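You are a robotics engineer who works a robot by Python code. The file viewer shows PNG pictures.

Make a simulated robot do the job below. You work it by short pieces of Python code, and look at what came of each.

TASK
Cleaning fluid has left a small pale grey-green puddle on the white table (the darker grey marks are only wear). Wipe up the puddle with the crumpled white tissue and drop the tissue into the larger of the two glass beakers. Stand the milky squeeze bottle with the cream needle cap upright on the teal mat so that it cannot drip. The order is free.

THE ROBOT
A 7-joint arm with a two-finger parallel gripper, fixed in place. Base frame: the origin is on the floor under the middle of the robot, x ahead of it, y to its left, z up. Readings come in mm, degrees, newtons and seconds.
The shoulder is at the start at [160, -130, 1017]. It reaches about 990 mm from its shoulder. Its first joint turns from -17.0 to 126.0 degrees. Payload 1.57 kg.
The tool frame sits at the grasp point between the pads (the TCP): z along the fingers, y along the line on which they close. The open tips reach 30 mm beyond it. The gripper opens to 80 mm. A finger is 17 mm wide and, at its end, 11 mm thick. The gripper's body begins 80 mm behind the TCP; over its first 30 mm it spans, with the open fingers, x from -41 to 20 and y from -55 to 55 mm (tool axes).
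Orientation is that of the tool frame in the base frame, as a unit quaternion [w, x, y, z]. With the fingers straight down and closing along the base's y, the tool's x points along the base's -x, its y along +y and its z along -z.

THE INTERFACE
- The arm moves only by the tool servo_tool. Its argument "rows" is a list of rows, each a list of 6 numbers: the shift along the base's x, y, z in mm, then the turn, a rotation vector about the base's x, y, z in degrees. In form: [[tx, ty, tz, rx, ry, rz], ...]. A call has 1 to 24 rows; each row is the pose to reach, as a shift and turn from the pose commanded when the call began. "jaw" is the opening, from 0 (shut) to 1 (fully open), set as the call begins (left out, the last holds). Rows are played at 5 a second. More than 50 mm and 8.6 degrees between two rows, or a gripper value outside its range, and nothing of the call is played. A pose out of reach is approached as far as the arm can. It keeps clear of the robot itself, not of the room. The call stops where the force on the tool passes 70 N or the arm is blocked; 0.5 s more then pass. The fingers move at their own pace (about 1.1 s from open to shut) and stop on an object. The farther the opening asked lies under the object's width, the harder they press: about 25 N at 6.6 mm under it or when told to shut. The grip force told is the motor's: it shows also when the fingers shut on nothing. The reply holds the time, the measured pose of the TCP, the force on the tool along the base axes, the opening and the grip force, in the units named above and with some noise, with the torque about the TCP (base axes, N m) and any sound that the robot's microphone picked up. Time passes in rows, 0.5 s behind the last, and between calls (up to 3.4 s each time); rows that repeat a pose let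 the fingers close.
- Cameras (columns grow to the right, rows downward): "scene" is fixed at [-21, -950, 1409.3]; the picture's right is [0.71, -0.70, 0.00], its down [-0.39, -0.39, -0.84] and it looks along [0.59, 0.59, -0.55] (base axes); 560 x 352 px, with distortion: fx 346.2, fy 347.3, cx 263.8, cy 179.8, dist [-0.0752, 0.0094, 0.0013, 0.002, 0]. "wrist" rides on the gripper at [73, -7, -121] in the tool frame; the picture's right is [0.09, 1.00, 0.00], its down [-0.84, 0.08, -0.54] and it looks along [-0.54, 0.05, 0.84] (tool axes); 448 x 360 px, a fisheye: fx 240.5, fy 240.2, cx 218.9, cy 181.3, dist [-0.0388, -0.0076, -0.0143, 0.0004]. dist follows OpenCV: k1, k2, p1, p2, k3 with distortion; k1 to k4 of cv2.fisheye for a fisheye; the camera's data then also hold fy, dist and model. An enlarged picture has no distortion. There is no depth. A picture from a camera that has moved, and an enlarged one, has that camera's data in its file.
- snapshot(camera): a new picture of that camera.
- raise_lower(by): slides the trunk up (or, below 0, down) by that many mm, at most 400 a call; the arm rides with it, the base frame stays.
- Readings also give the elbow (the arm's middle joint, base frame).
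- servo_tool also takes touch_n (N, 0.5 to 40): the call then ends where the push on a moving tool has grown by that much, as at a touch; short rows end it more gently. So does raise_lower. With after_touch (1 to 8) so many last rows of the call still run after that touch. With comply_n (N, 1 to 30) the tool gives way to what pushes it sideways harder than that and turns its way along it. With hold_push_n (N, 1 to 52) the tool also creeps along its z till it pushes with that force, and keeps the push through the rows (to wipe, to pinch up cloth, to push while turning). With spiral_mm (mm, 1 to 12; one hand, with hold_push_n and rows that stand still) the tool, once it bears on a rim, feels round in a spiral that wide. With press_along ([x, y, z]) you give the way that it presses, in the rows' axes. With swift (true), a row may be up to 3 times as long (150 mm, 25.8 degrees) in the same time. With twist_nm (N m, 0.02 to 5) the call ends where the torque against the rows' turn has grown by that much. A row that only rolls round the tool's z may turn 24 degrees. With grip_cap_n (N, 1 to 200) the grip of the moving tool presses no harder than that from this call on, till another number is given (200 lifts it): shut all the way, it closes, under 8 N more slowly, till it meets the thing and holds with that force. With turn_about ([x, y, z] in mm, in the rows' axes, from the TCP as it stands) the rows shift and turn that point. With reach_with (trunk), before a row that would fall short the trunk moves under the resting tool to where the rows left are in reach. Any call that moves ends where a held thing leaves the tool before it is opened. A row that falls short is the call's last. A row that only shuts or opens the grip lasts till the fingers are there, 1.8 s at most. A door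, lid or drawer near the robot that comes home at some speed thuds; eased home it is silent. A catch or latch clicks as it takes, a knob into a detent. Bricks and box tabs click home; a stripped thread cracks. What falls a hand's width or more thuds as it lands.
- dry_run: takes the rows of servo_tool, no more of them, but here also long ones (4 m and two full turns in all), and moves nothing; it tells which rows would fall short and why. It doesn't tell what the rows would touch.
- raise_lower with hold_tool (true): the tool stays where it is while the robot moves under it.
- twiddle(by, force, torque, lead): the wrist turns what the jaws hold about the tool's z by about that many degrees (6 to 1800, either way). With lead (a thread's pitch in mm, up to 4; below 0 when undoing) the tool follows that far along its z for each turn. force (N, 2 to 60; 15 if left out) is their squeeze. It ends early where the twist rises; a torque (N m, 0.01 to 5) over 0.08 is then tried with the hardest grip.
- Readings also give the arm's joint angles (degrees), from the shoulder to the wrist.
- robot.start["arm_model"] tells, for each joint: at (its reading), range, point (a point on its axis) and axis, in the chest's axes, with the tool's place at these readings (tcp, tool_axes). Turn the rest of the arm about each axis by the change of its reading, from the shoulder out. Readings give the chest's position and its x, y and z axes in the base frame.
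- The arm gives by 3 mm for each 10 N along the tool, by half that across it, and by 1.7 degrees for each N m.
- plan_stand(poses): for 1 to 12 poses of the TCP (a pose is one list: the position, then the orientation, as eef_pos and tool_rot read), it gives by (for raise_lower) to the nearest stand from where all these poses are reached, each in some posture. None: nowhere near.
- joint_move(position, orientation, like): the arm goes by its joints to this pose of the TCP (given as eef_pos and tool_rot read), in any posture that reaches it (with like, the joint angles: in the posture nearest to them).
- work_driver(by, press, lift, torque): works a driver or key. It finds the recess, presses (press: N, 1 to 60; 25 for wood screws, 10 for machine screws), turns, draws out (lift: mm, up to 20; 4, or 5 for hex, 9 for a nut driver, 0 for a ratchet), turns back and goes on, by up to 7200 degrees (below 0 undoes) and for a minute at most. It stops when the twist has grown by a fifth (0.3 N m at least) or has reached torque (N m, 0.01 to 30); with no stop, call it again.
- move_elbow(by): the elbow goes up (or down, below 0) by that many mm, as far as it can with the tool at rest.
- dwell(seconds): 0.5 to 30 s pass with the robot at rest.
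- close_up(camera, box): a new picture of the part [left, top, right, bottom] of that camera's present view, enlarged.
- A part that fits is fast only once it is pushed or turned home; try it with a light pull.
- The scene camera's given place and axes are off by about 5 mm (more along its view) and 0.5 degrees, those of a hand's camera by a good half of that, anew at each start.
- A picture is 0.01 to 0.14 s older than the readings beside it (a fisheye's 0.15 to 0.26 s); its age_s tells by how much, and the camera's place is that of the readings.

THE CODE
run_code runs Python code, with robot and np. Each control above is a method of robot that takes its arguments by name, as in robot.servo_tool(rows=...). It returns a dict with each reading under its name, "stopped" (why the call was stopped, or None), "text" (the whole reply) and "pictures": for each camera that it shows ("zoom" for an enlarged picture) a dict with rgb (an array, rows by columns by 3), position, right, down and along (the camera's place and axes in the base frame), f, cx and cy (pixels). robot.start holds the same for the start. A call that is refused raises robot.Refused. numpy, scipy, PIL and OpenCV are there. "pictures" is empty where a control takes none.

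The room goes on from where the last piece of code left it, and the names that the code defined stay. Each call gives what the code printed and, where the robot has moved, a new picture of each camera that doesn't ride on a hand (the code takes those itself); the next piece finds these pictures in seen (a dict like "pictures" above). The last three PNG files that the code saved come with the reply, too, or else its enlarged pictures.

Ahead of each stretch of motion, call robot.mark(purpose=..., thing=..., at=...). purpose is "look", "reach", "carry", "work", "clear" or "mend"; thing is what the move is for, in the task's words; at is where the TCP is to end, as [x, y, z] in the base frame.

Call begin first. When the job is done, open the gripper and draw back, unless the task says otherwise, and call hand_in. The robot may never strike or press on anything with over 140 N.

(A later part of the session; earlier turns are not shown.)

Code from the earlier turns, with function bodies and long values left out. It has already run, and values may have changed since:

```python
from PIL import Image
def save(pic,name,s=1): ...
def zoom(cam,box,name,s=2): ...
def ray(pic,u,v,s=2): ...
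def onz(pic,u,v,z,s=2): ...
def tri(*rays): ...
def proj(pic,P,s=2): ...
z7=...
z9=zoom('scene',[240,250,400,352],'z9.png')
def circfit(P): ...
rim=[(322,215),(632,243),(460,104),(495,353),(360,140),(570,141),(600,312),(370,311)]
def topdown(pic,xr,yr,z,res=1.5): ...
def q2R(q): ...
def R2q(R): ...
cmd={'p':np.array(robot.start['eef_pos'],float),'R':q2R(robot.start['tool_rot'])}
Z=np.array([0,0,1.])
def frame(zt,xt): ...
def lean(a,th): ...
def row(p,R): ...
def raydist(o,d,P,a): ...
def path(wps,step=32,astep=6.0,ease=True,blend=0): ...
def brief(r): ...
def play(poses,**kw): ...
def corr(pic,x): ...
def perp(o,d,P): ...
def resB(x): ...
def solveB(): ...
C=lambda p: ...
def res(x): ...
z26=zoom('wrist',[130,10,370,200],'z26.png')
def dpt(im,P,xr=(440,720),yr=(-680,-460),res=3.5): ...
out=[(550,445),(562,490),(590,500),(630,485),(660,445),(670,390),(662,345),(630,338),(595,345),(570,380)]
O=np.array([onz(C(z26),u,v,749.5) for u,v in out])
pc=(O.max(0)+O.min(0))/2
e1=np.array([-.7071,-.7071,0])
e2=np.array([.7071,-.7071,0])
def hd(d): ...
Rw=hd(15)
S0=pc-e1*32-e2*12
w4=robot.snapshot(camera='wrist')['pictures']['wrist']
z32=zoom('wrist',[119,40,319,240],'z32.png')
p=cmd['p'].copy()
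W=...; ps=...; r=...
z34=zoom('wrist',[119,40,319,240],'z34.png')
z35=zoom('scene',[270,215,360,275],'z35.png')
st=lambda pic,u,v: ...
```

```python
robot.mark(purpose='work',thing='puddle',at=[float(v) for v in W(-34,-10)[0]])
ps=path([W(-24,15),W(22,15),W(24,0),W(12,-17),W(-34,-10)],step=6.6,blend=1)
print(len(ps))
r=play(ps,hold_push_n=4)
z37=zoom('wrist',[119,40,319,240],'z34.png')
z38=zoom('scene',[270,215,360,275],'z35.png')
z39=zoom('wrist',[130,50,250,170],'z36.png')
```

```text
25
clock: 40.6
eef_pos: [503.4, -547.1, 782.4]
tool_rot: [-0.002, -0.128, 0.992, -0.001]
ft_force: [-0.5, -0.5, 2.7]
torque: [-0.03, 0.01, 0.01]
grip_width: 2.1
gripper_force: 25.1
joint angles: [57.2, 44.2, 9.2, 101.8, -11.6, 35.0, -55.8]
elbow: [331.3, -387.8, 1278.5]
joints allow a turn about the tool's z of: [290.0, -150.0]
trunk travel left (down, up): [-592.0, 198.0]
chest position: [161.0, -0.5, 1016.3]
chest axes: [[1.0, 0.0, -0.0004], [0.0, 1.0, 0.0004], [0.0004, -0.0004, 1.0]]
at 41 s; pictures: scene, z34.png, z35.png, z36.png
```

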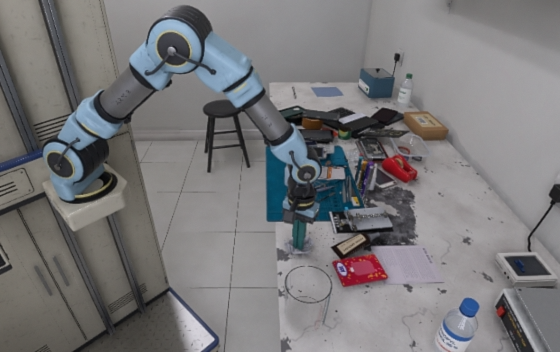

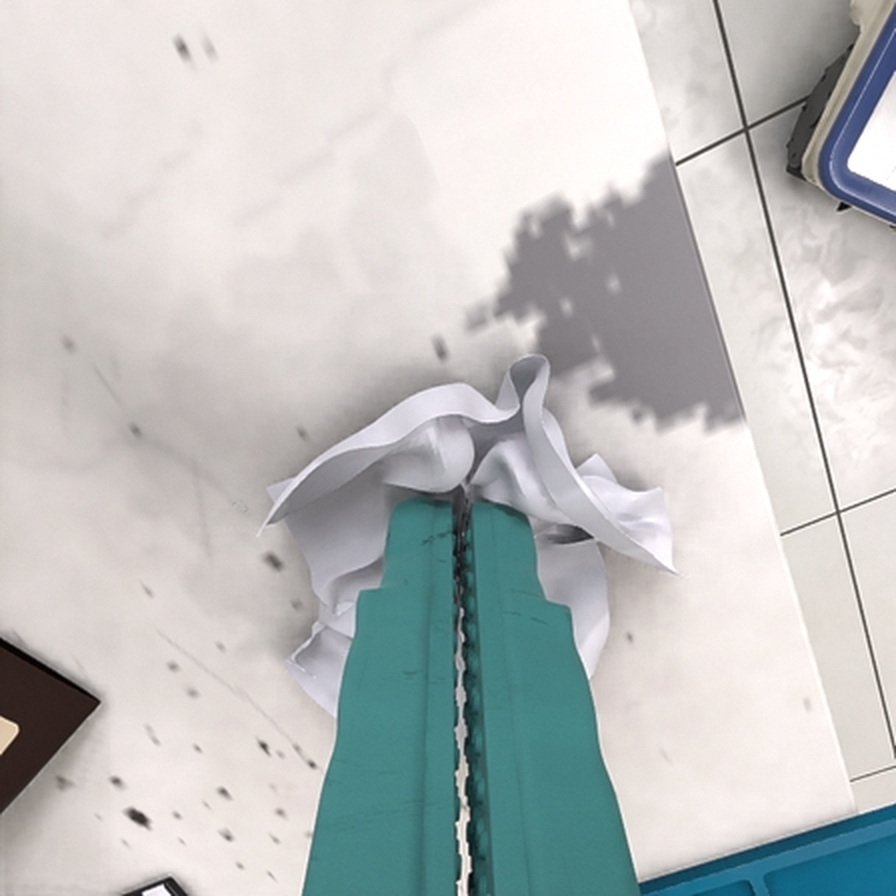

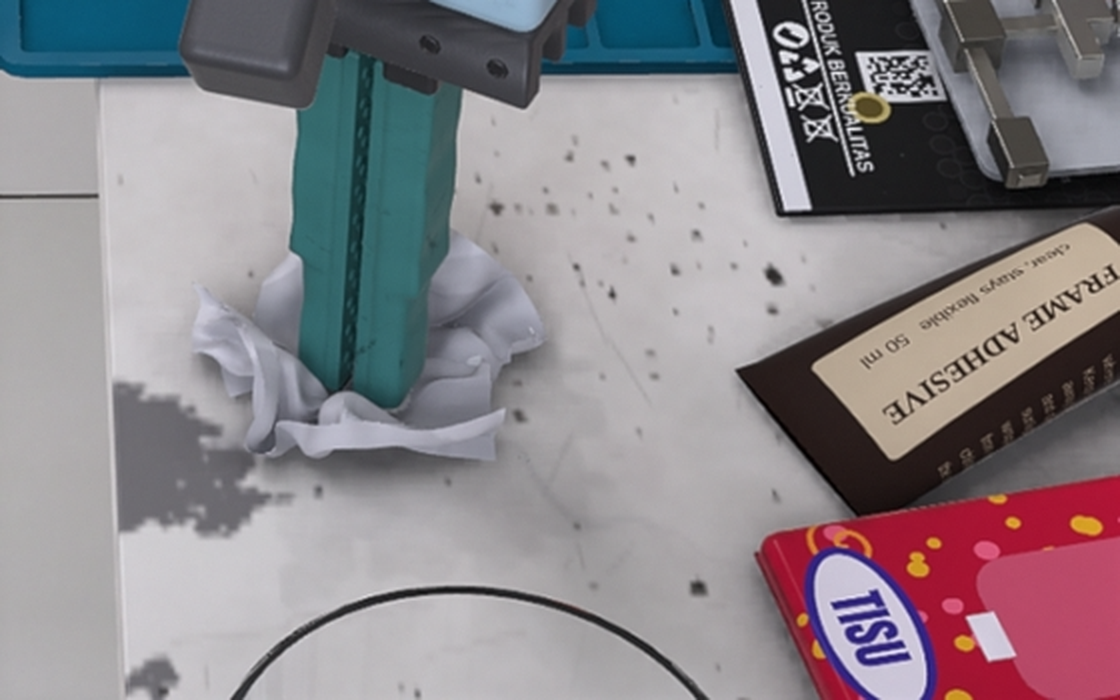

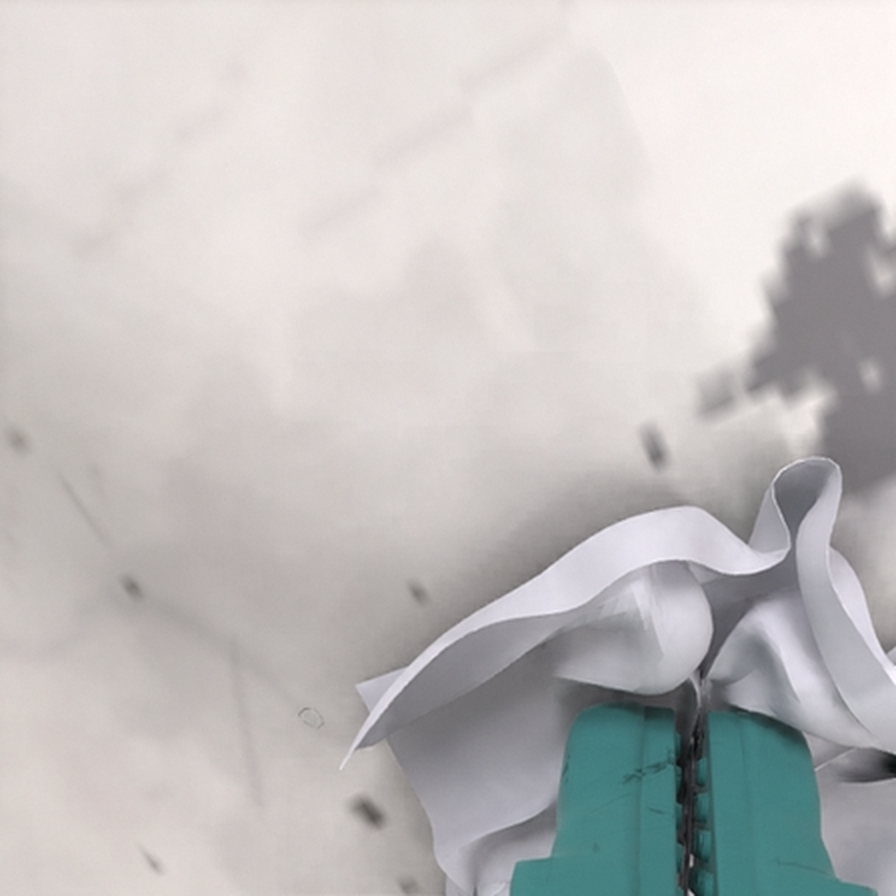

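```python
sd=st(z39,311,717);print(sd)
robot.mark(purpose='work',thing='puddle',at=[float(v) for v in W(22,4)[0]])
ps=path([W(sd[0]-8,sd[1]-3),W(sd[0]+6,sd[1]),W(22,4)],step=7,blend=1)
r=play(ps,hold_push_n=4)
cmd['p'][2]=r['eef_pos'][2]-1.5
print('base',circfit([onz(C(z9),u,v,749.5) for u,v in [(320,440),(340,495),(400,543),(480,555),(540,537),(582,490)]]))
for zz in (845,850,855): print(zz,circfit([onz(C(z9),u,v,zz) for u,v in rim]))
Rb=hd(-42)
Pb=np.array([361,-697,925.])
p=cmd['p'].copy()
ps=path([(p+Z*40+(Pb-p)*[.03,.03,0],hd(10)),(np.r_[(p+(Pb-p)*.35)[:2],918],hd(-18)),(Pb,Rb)],step=22,astep=6.5,blend=1)
d=robot.dry_run(rows=[row(*q) for q in ps]);print(len(ps),d['text'])
if 'every row' in d['text']:
    robot.mark(purpose='carry',thing='crumpled white tissue',at=[361,-697,850])
    r=play(ps)
    w5=robot.snapshot(camera='wrist')['pictures']['wrist'];save(w5,'w.png',2)
    z40=zoom('wrist',[119,40,319,240],'z40.png')
    z41=zoom('scene',[240,215,400,352],'z41.png')
```

```text
(-10.5, 21.7)
clock: 43.9
eef_pos: [476.0, -596.7, 781.9]
tool_rot: [0.001, -0.129, 0.992, 0.0]
ft_force: [0.3, 0.9, 3.0]
torque: [0.01, 0.0, -0.02]
grip_width: 2.1
gripper_force: 24.7
joint angles: [63.0, 46.3, 9.9, 96.9, -11.8, 37.8, -61.6]
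elbow: [309.7, -408.8, 1265.2]
joints allow a turn about the tool's z of: [290.0, -150.0]
trunk travel left (down, up): [-592.0, 198.0]
chest position: [161.0, -0.5, 1016.3]
chest axes: [[1.0, 0.0, -0.0004], [0.0, 1.0, 0.0004], [0.0004, -0.0004, 1.0]]
base (array([ 359.5, -694. ]), np.float64(43.9), array([-0.3,  0.4,  0.2, -0.5,  0. ,  0.2]))
845 (array([ 364.6, -691.1]), np.float64(46.6), array([-0.1,  0.4,  0.7, -0. , -0.3, -0.6, -0.2,  0.2]))
850 (array([ 361.2, -693.4]), np.float64(46.2), array([-0.1,  0.4,  0.7, -0. , -0.3, -0.6, -0.2,  0.2]))
855 (array([ 357.7, -695.8]), np.float64(45.8), array([-0.1,  0.4,  0.7, -0. , -0.3, -0.6, -0.2,  0.2]))
14 every row is in reach
clock: 47.2
eef_pos: [362.9, -696.4, 927.1]
tool_rot: [-0.002, 0.358, 0.934, 0.001]
ft_force: [0.2, -0.1, 0.0]
torque: [0.0, -0.04, 0.01]
grip_width: 1.8
gripper_force: 25.3
joint angles: [68.6, 37.9, -2.8, 84.4, 1.9, 57.9, -29.8]
elbow: [260.6, -391.5, 1312.7]
joints allow a turn about the tool's z of: [240.0, -180.0]
trunk travel left (down, up): [-592.0, 198.0]
chest position: [161.0, -0.6, 1016.3]
chest axes: [[1.0, 0.0, -0.0003], [0.0, 1.0, 0.0005], [0.0003, -0.0005, 1.0]]
at 48 s; pictures: scene, w.png, z40.png, z41.png
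```

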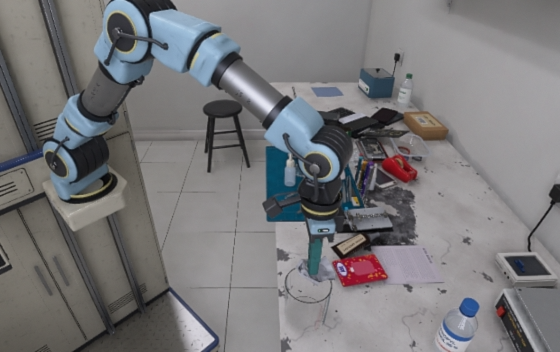

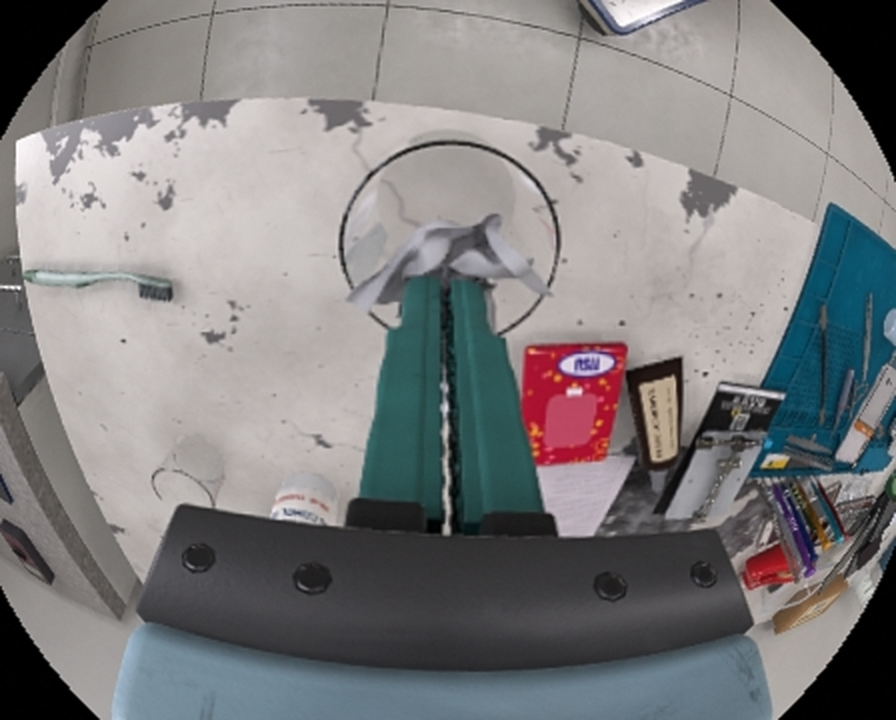

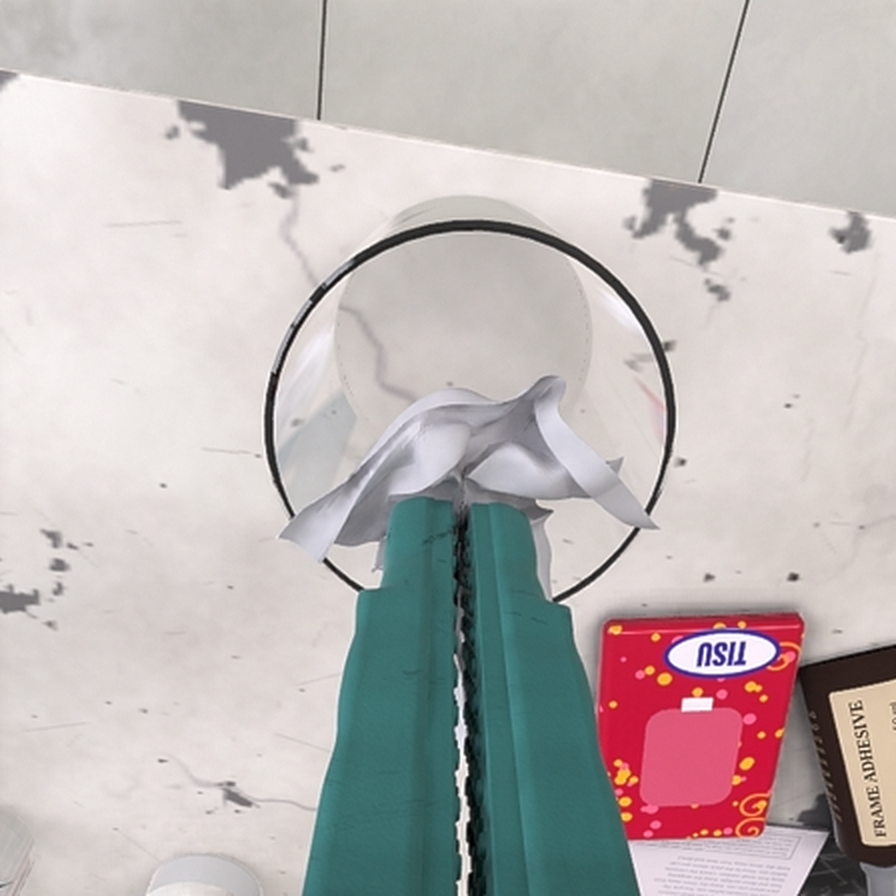

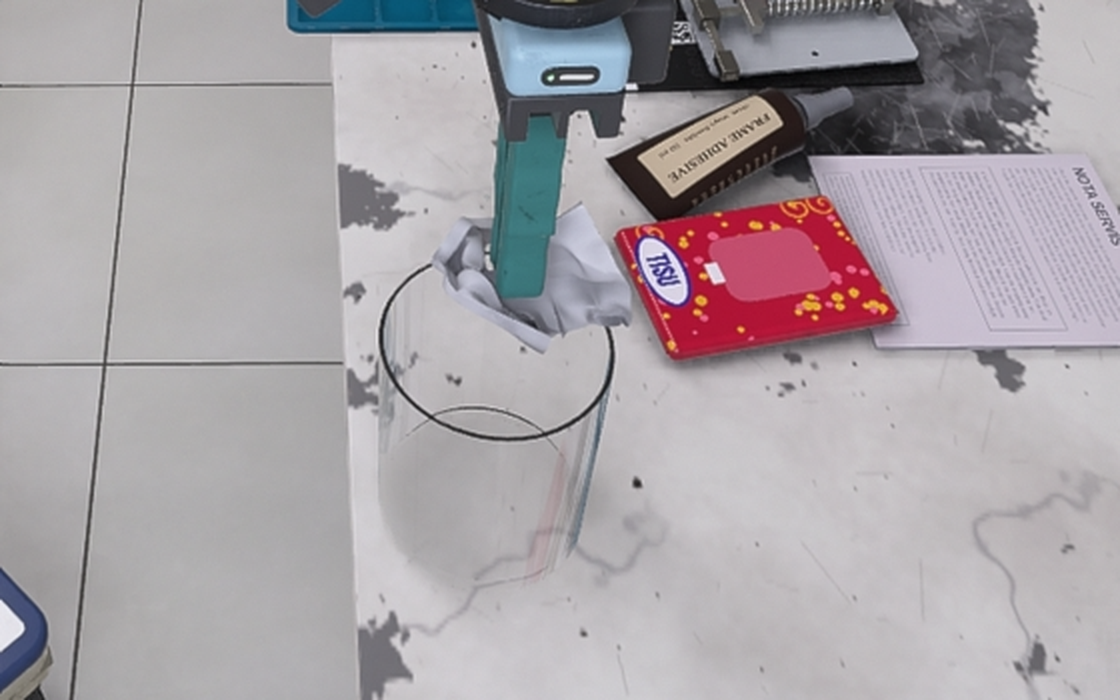

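```python
z42=zoom('wrist',[65,205,125,265],'z42.png')
z43=zoom('wrist',[315,90,390,165],'z43.png')
z44=zoom('scene',[270,225,350,290],'z44.png')
rimw=[(470,226),(360,260),(280,360),(270,440),(300,520),(350,583),(570,596),(640,530),(671,410),(640,310),(560,245)]
for zz in (845,850,855): print(zz,circfit([onz(C(z40),u,v,zz) for u,v in rimw]))
print('big base',circfit([onz(C(z40),u,v,752) for u,v in [(470,197),(400,212),(337,320),(350,395),(592,330),(578,395)]]))
for zz in (810,830,850): print('small',zz,circfit([onz(C(w5),u,v,zz) for u,v in [(153,480),(165,468),(190,477),(212,503),(165,501)]]))
print('small base',circfit([onz(C(w5),u,v,750) for u,v in [(175,447),(190,433),(212,443),(224,465),(200,478)]]))
```

```text
845 (array([ 363.4, -689.4]), np.float64(48.0), array([-0. ,  0.1,  0.4,  0.3, -1.1,  0.3,  0.5,  0. , -0.5,  0.2, -0.1]))
850 (array([ 362. , -688.5]), np.float64(46.8), array([-0. ,  0.1,  0.4,  0.2, -1.1,  0.3,  0.5,  0. , -0.5,  0.2, -0.1]))
855 (array([ 360.5, -687.6]), np.float64(45.6), array([-0. ,  0.1,  0.4,  0.2, -1.1,  0.3,  0.5,  0. , -0.5,  0.2, -0.1]))
big base (array([ 360. , -687.4]), np.float64(42.4), array([-0.2,  0.6, -0.4,  0.1, -0.4,  0.4]))
small 810 (array([ 398.6, -992. ]), np.float64(28.6), array([-0.2,  0.8, -0.9,  0.4, -0.1]))
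small 830 (array([ 390.6, -963. ]), np.float64(26.2), array([-0.2,  0.7, -0.8,  0.4, -0.1]))
small 850 (array([ 382.5, -933.9]), np.float64(23.7), array([-0.1,  0.6, -0.7,  0.3, -0.1]))
small base (array([  403.6, -1010.4]), np.float64(28.9), array([-2.4,  1.7,  0.6, -2.1,  1.9]))
at 48 s; pictures: z42.png, z43.png, z44.png
```

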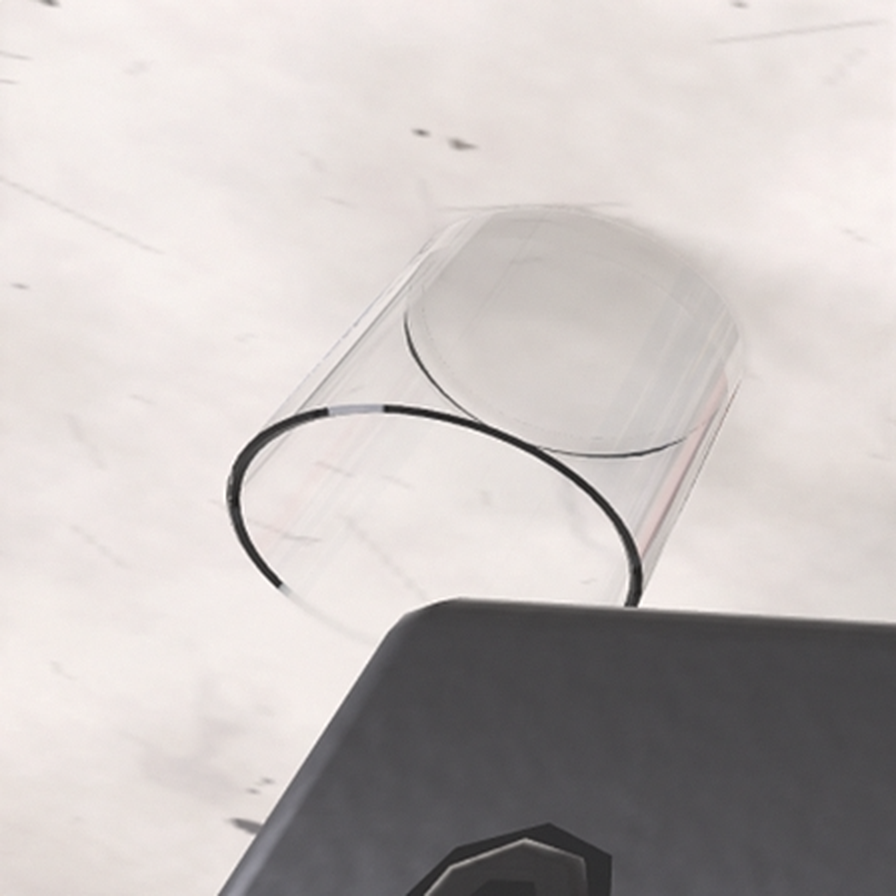

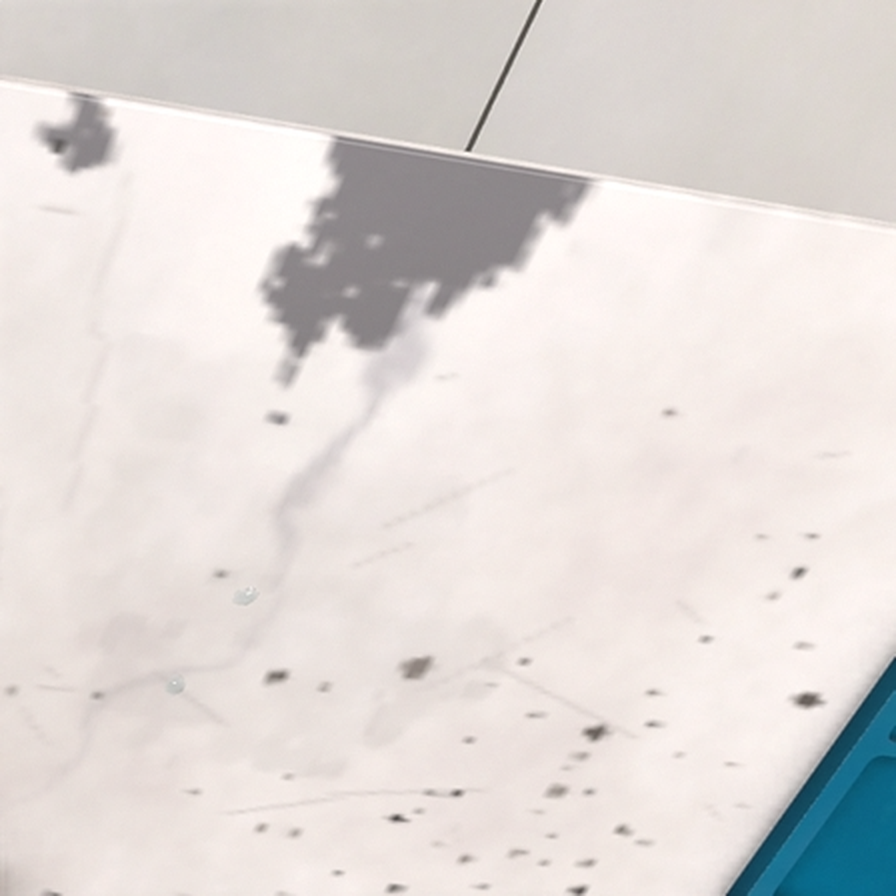

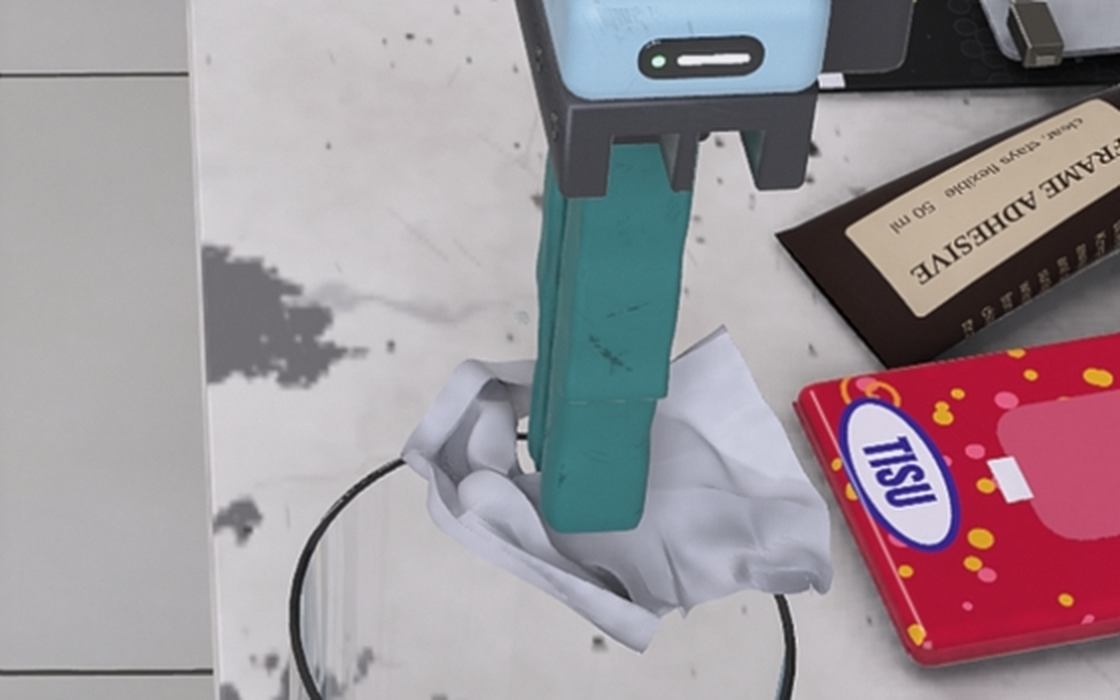

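```python
z45=zoom('wrist',[325,110,365,150],'z45.png')
for (u0,v0),(u1,v1) in [((234,597),(258,595)),((167,686),(186,685))]:
    print(st(z43,(u0+u1)/2,(v0+v1)/2),np.linalg.norm(onz(C(z43),u0,v0,750)-onz(C(z43),u1,v1,750)))
z46=robot.close_up(camera='wrist',box=[295,75,395,175])['pictures']['zoom']
def enh(im):
    g=im.astype(float);m=np.median(g.reshape(-1,3),0);return np.clip((g/m-1)*700+170,0,255).astype('u1')
ims=[]
for pic in (z7,z46):
    q=C(pic);q['rgb']=pic['rgb']
    ims.append(enh(topdown(q,(430,570),(-650,-510),750,4)))
Image.fromarray(np.hstack(ims)).save('t1.png')
```

```text
(-9.5, 7.4) 4.4319457525648325
(-4.3, 26.6) 3.65253480072442
at 48 s; pictures: z45.png, t1.png
```

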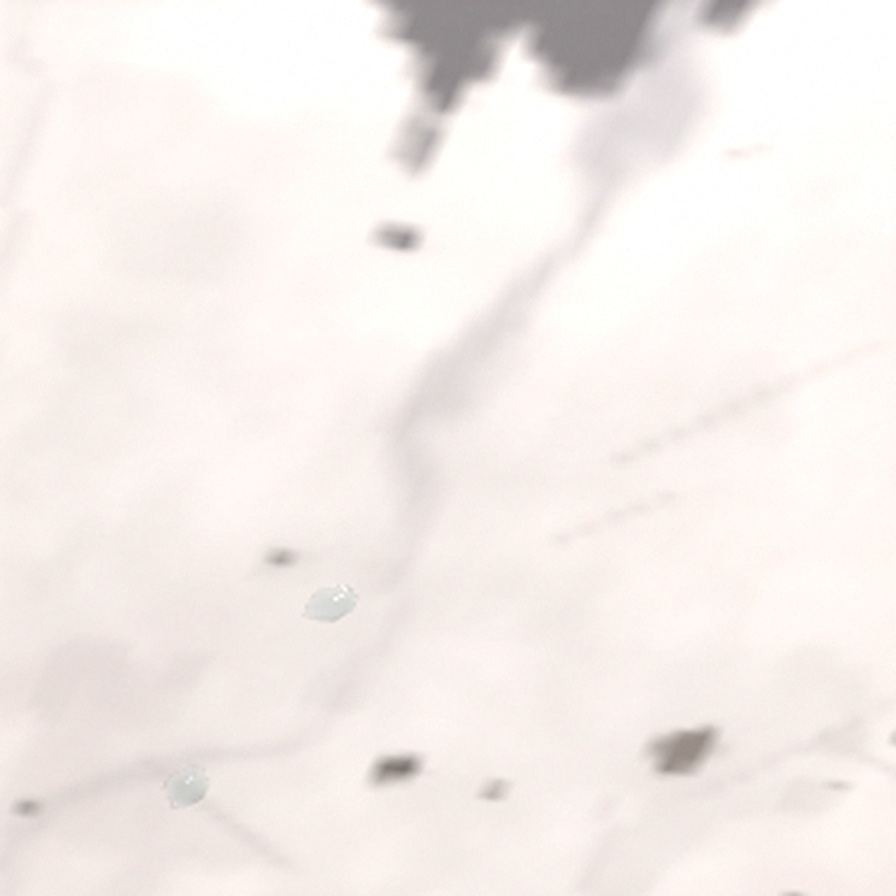

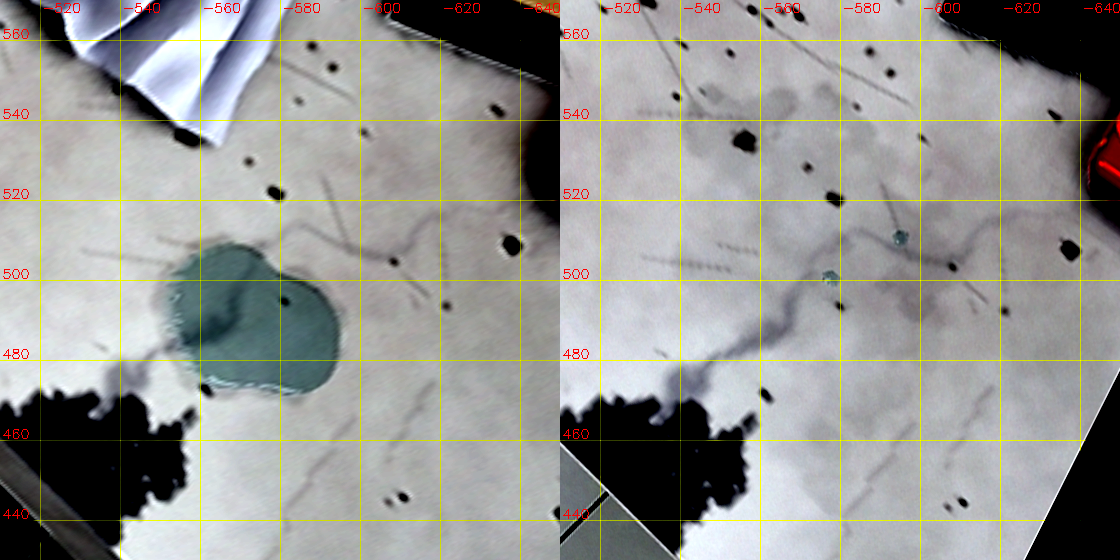

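```python
V=lambda s,t,z:(np.r_[(pc+e1*s+e2*t)[:2],z],Rb)
robot.mark(purpose='work',thing='puddle',at=[float(v) for v in V(-10,-8,782)[0]])
p=cmd['p'].copy();q=V(-5,24,790)[0]
ps=path([(np.r_[(p+(q-p)*.62)[:2],915],Rb),(np.r_[(p+(q-p)*.97)[:2],825],Rb),(q,Rb)],step=26,blend=1)
r=play(ps)
r=play([(q-Z*d,Rb) for d in (3,5.5,7.5,9,10.5,12,13.5)],touch_n=2.5)
cmd['R']=Rb
if r['stopped']:
    zw=cmd['p'][2]
    r=play(path([V(-9,7,zw),V(-10,-10,zw)],step=2.6),hold_push_n=3)
    cmd['p'][2]=r['eef_pos'][2]-1.5
    p=cmd['p'].copy()
    Pb=np.array([359,-688,925.])
    robot.mark(purpose='carry',thing='crumpled white tissue',at=[359,-688,830])
    r=play(path([(p+Z*35+(Pb-p)*[.03,.03,0],Rb),(np.r_[(p+(Pb-p)*.4)[:2],905],Rb)],step=24,blend=1))
z47=zoom('wrist',[215,70,345,200],'z47.png')
z48=zoom('scene',[270,215,360,275],'z48.png')
```

```text
clock: 50.8
eef_pos: [507.1, -591.5, 789.1]
tool_rot: [0.001, 0.358, 0.934, 0.0]
ft_force: [-0.1, 0.3, -0.2]
torque: [-0.02, 0.02, 0.01]
grip_width: 1.8
gripper_force: 25.3
joint angles: [51.8, 46.5, -1.7, 94.0, 1.9, 39.3, -12.6]
elbow: [358.2, -383.7, 1264.5]
joints allow a turn about the tool's z of: [230.0, -200.0]
trunk travel left (down, up): [-592.0, 198.0]
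chest position: [161.1, -0.5, 1016.3]
chest axes: [[1.0, 0.0, -0.0005], [0.0, 1.0, 0.0004], [0.0005, -0.0004, 1.0]]
clock: 52.4
eef_pos: [511.3, -591.6, 781.9]
tool_rot: [0.001, 0.358, 0.934, 0.0]
ft_force: [-0.1, -0.5, 3.1]
torque: [0.0, -0.03, 0.01]
grip_width: 1.8
gripper_force: 25.5
joint angles: [51.7, 47.3, -1.7, 93.7, 1.9, 38.8, -12.5]
elbow: [358.9, -384.6, 1259.9]
joints allow a turn about the tool's z of: [230.0, -200.0]
trunk travel left (down, up): [-592.0, 198.0]
chest position: [161.1, -0.5, 1016.3]
chest axes: [[1.0, 0.0, -0.0004], [0.0, 1.0, 0.0004], [0.0004, -0.0004, 1.0]]
stopped in row 5: the force on the tool changed by as much as was asked; the commanded pose now lies on the row's line, as far along as the tool got
clock: 56.1
eef_pos: [486.8, -565.3, 781.6]
tool_rot: [0.001, 0.358, 0.934, 0.0]
ft_force: [1.6, -1.3, 2.4]
torque: [0.03, -0.01, 0.01]
grip_width: 1.8
gripper_force: 25.2
joint angles: [51.9, 43.9, -1.6, 101.4, 1.9, 34.4, -12.8]
elbow: [347.6, -375.8, 1279.7]
joints allow a turn about the tool's z of: [230.0, -210.0]
trunk travel left (down, up): [-592.0, 198.0]
chest position: [161.0, -0.5, 1016.3]
chest axes: [[1.0, 0.0, -0.0004], [0.0, 1.0, 0.0004], [0.0004, -0.0004, 1.0]]
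clock: 58.4
eef_pos: [435.7, -613.5, 905.0]
tool_rot: [0.001, 0.358, 0.934, -0.001]
ft_force: [-0.5, 0.7, -0.1]
torque: [0.01, -0.01, 0.05]
grip_width: 1.8
gripper_force: 24.7
joint angles: [58.9, 33.7, -2.0, 96.2, 1.5, 50.0, -19.7]
elbow: [287.4, -351.1, 1331.3]
joints allow a turn about the tool's z of: [240.0, -200.0]
trunk travel left (down, up): [-592.0, 198.0]
chest position: [161.0, -0.5, 1016.3]
chest axes: [[1.0, 0.0, -0.0004], [0.0, 1.0, 0.0004], [0.0004, -0.0004, 1.0]]
at 59 s; pictures: scene, z47.png, z48.png
```

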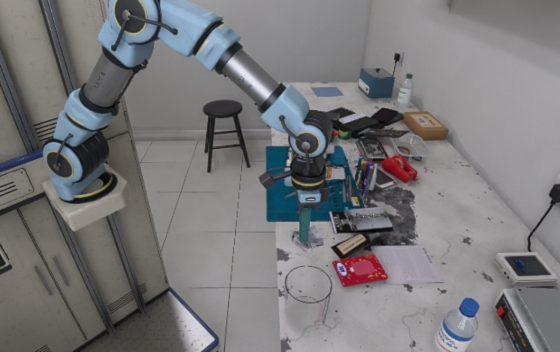

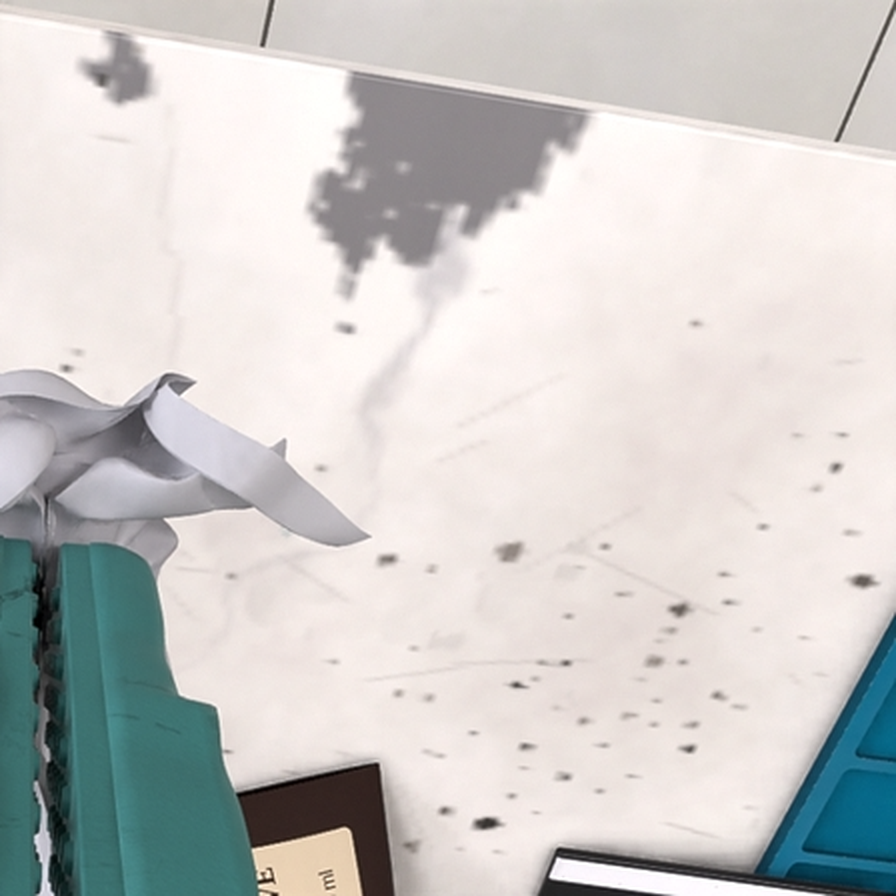

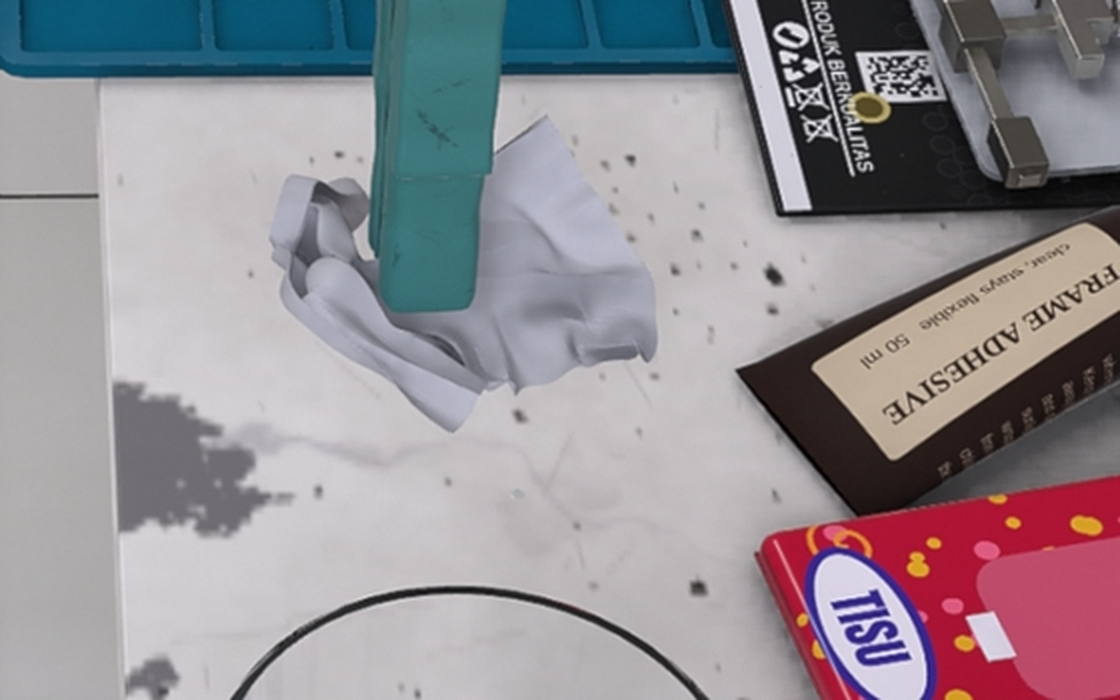

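```python
Pb=np.array([357.5,-685,838.])
robot.mark(purpose='carry',thing='crumpled white tissue',at=[float(v) for v in Pb])
p=cmd['p'].copy()
ps=path([(np.r_[(p+(Pb-p)*.6)[:2],924],Rb),(np.r_[Pb[:2],918],Rb),(Pb,Rb)],step=14,blend=1)
r=play(ps)
z49=zoom('wrist',[99,30,339,270],'z49.png')
z50=zoom('scene',[240,215,400,352],'z50.png')
```

```text
clock: 62.2
eef_pos: [356.1, -683.6, 838.8]
tool_rot: [0.001, 0.358, 0.934, 0.0]
ft_force: [-0.2, 0.1, 0.0]
torque: [0.0, 0.02, 0.04]
grip_width: 1.8
gripper_force: 25.3
joint angles: [69.0, 42.9, -2.4, 91.0, 2.3, 46.0, -30.5]
elbow: [265.8, -411.8, 1286.0]
joints allow a turn about the tool's z of: [240.0, -180.0]
trunk travel left (down, up): [-592.0, 198.0]
chest position: [160.9, -0.7, 1016.3]
chest axes: [[1.0, 0.0, -0.0003], [0.0, 1.0, 0.0005], [0.0003, -0.0005, 1.0]]
at 62 s; pictures: scene, z49.png, z50.png
```

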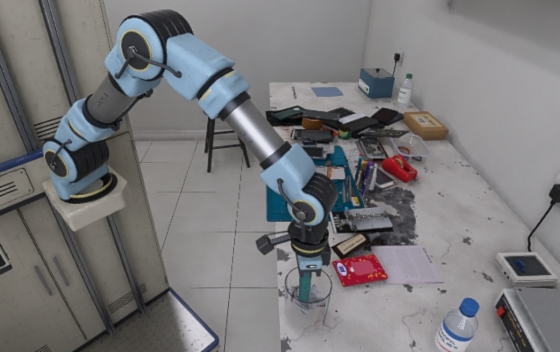

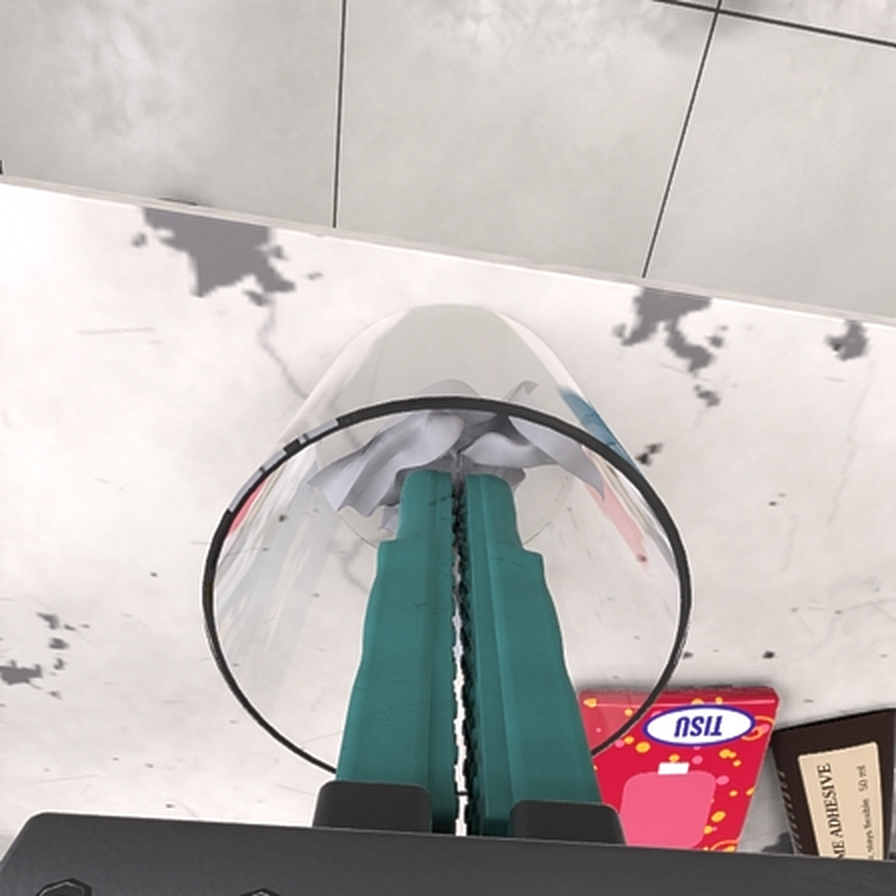

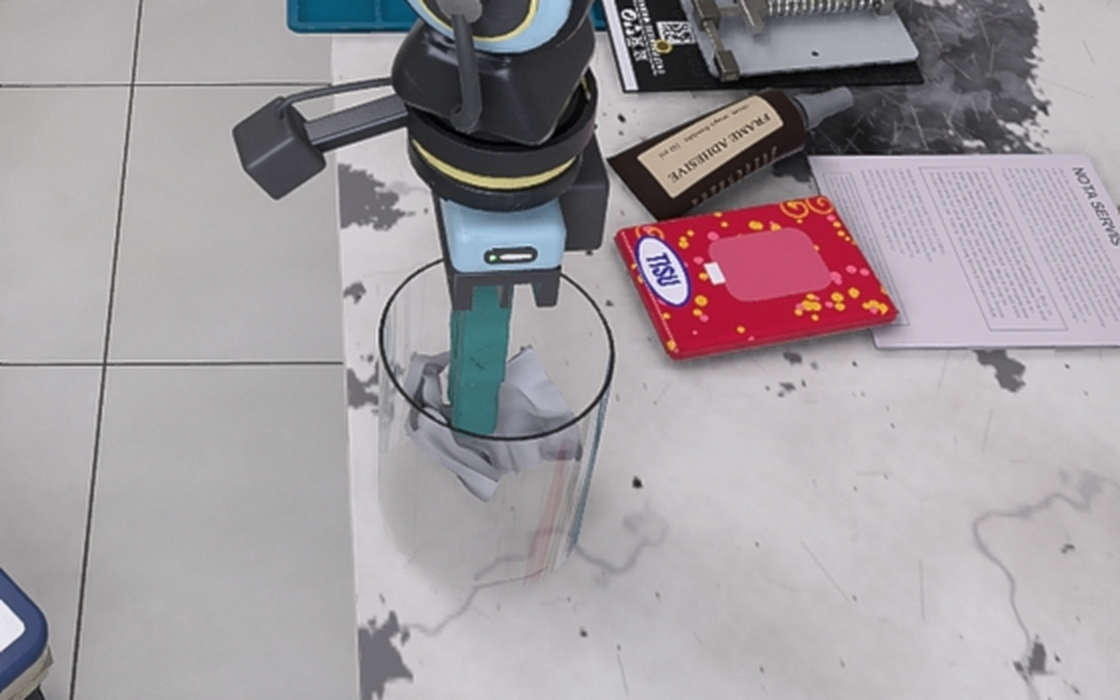

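```python
robot.mark(purpose='clear',thing='crumpled white tissue',at=[357.5,-685,925])
r=play([(cmd['p'],Rb)],jaw=0.38)
z51=zoom('wrist',[99,30,339,270],'z49.png')
z52=zoom('scene',[240,215,400,352],'z50.png')
```

```text
clock: 63.1
eef_pos: [355.8, -683.7, 839.0]
tool_rot: [0.001, 0.358, 0.934, 0.0]
ft_force: [0.1, 0.7, -1.1]
mean force: [-0.14, 0.18, -0.03]
torque: [0.02, 0.01, 0.01]
grip_width: 29.8
gripper_force: 0.0
joint angles: [69.0, 42.9, -2.4, 90.9, 2.3, 46.1, -30.5]
elbow: [265.8, -411.8, 1286.0]
joints allow a turn about the tool's z of: [240.0, -180.0]
trunk travel left (down, up): [-592.0, 198.0]
chest position: [160.9, -0.6, 1016.3]
chest axes: [[1.0, 0.0, -0.0003], [0.0, 1.0, 0.0005], [0.0003, -0.0005, 1.0]]
at 63 s; pictures: scene, z49.png, z50.png
```

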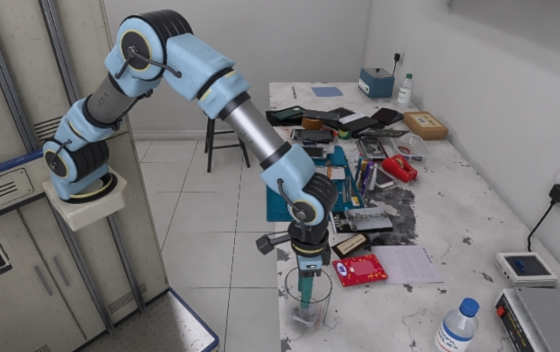

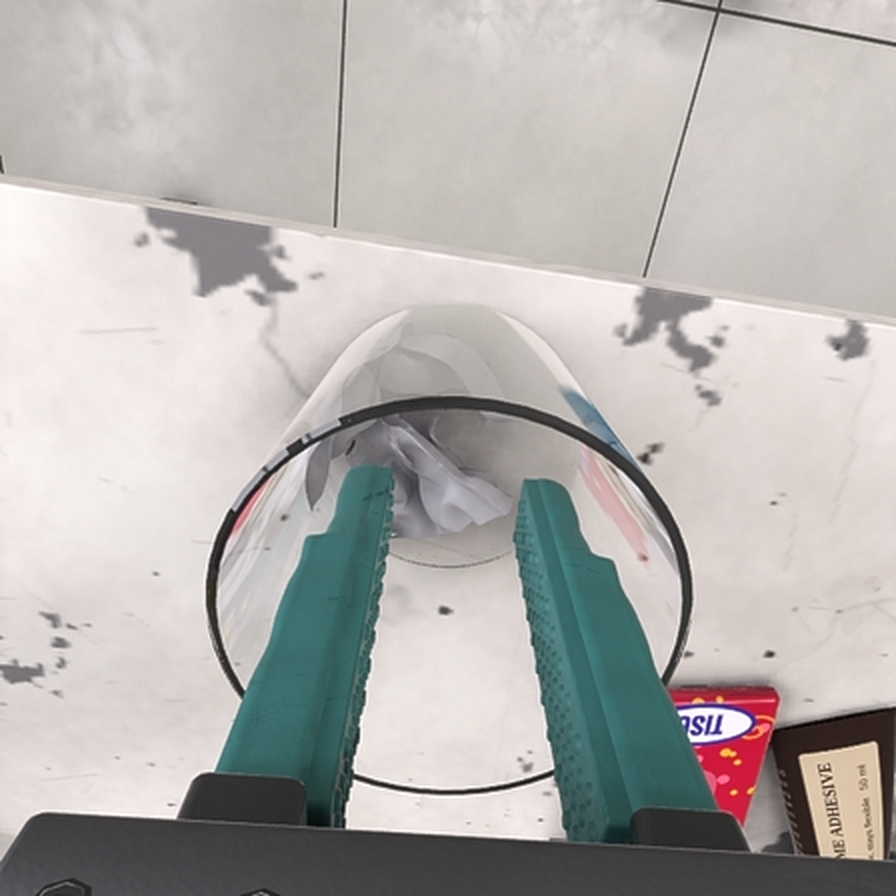

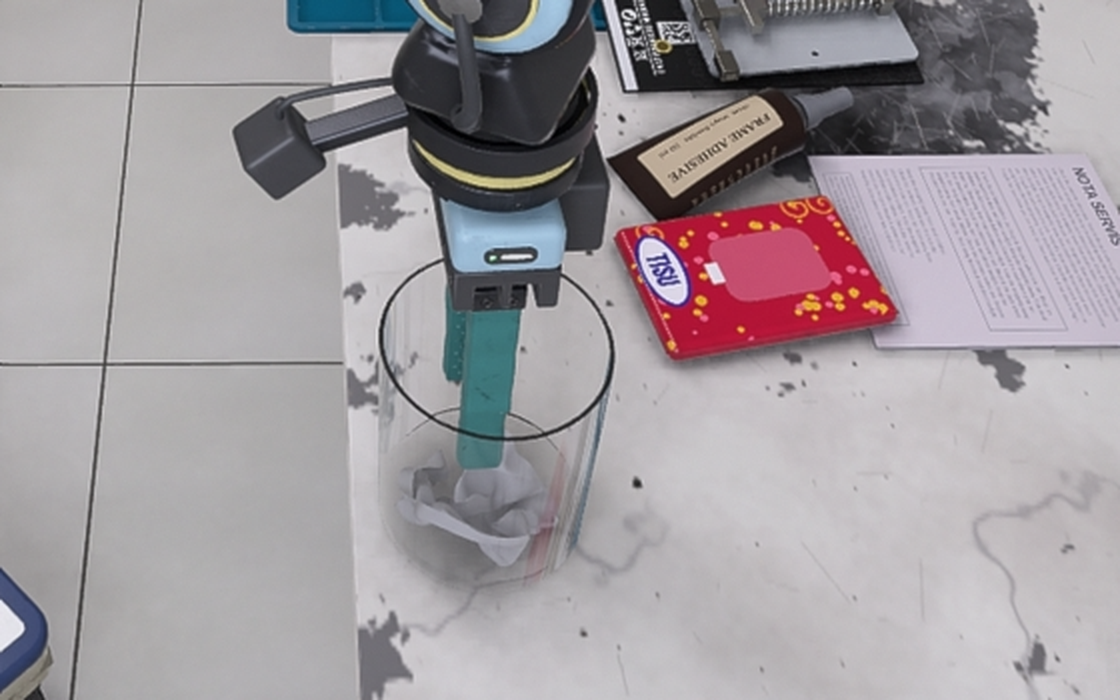

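```python
robot.mark(purpose='clear',thing='larger glass beaker',at=[345,-640,1020])
p=cmd['p'].copy()
r=play([(p+Z*d,Rb) for d in (7,22,44,68)])
r=play(path([(np.array([345,-640,1020.]),Rb)],step=28),jaw=1.0)
z53=zoom('scene',[240,120,460,352],'z53.png')
z54=zoom('wrist',[150,60,350,220],'z54.png')
z55=zoom('scene',[255,135,345,205],'z55.png')
```

```text
clock: 64.4
eef_pos: [351.0, -685.0, 908.3]
tool_rot: [0.001, 0.358, 0.934, 0.0]
ft_force: [-0.1, 0.4, -0.5]
torque: [-0.02, 0.01, 0.05]
grip_width: 29.8
gripper_force: 0.1
joint angles: [69.1, 37.3, -2.6, 89.0, 2.0, 53.6, -30.5]
elbow: [256.5, -388.5, 1313.8]
joints allow a turn about the tool's z of: [240.0, -180.0]
trunk travel left (down, up): [-592.0, 198.0]
chest position: [160.9, -0.6, 1016.3]
chest axes: [[1.0, 0.0, -0.0003], [0.0, 1.0, 0.0005], [0.0003, -0.0005, 1.0]]
clock: 66.2
eef_pos: [343.5, -639.0, 1023.6]
tool_rot: [0.0, 0.358, 0.934, -0.001]
ft_force: [-0.1, -0.3, -0.7]
torque: [-0.01, 0.0, 0.01]
grip_width: 79.9
gripper_force: 0.2
joint angles: [68.0, 24.4, -3.0, 91.2, 1.4, 64.3, -29.5]
elbow: [235.8, -318.0, 1365.4]
joints allow a turn about the tool's z of: [250.0, -190.0]
trunk travel left (down, up): [-592.0, 198.0]
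chest position: [160.9, -0.5, 1016.3]
chest axes: [[1.0, 0.0, -0.0003], [0.0, 1.0, 0.0004], [0.0003, -0.0004, 1.0]]
at 66 s; pictures: scene, z53.png, z54.png, z55.png
```

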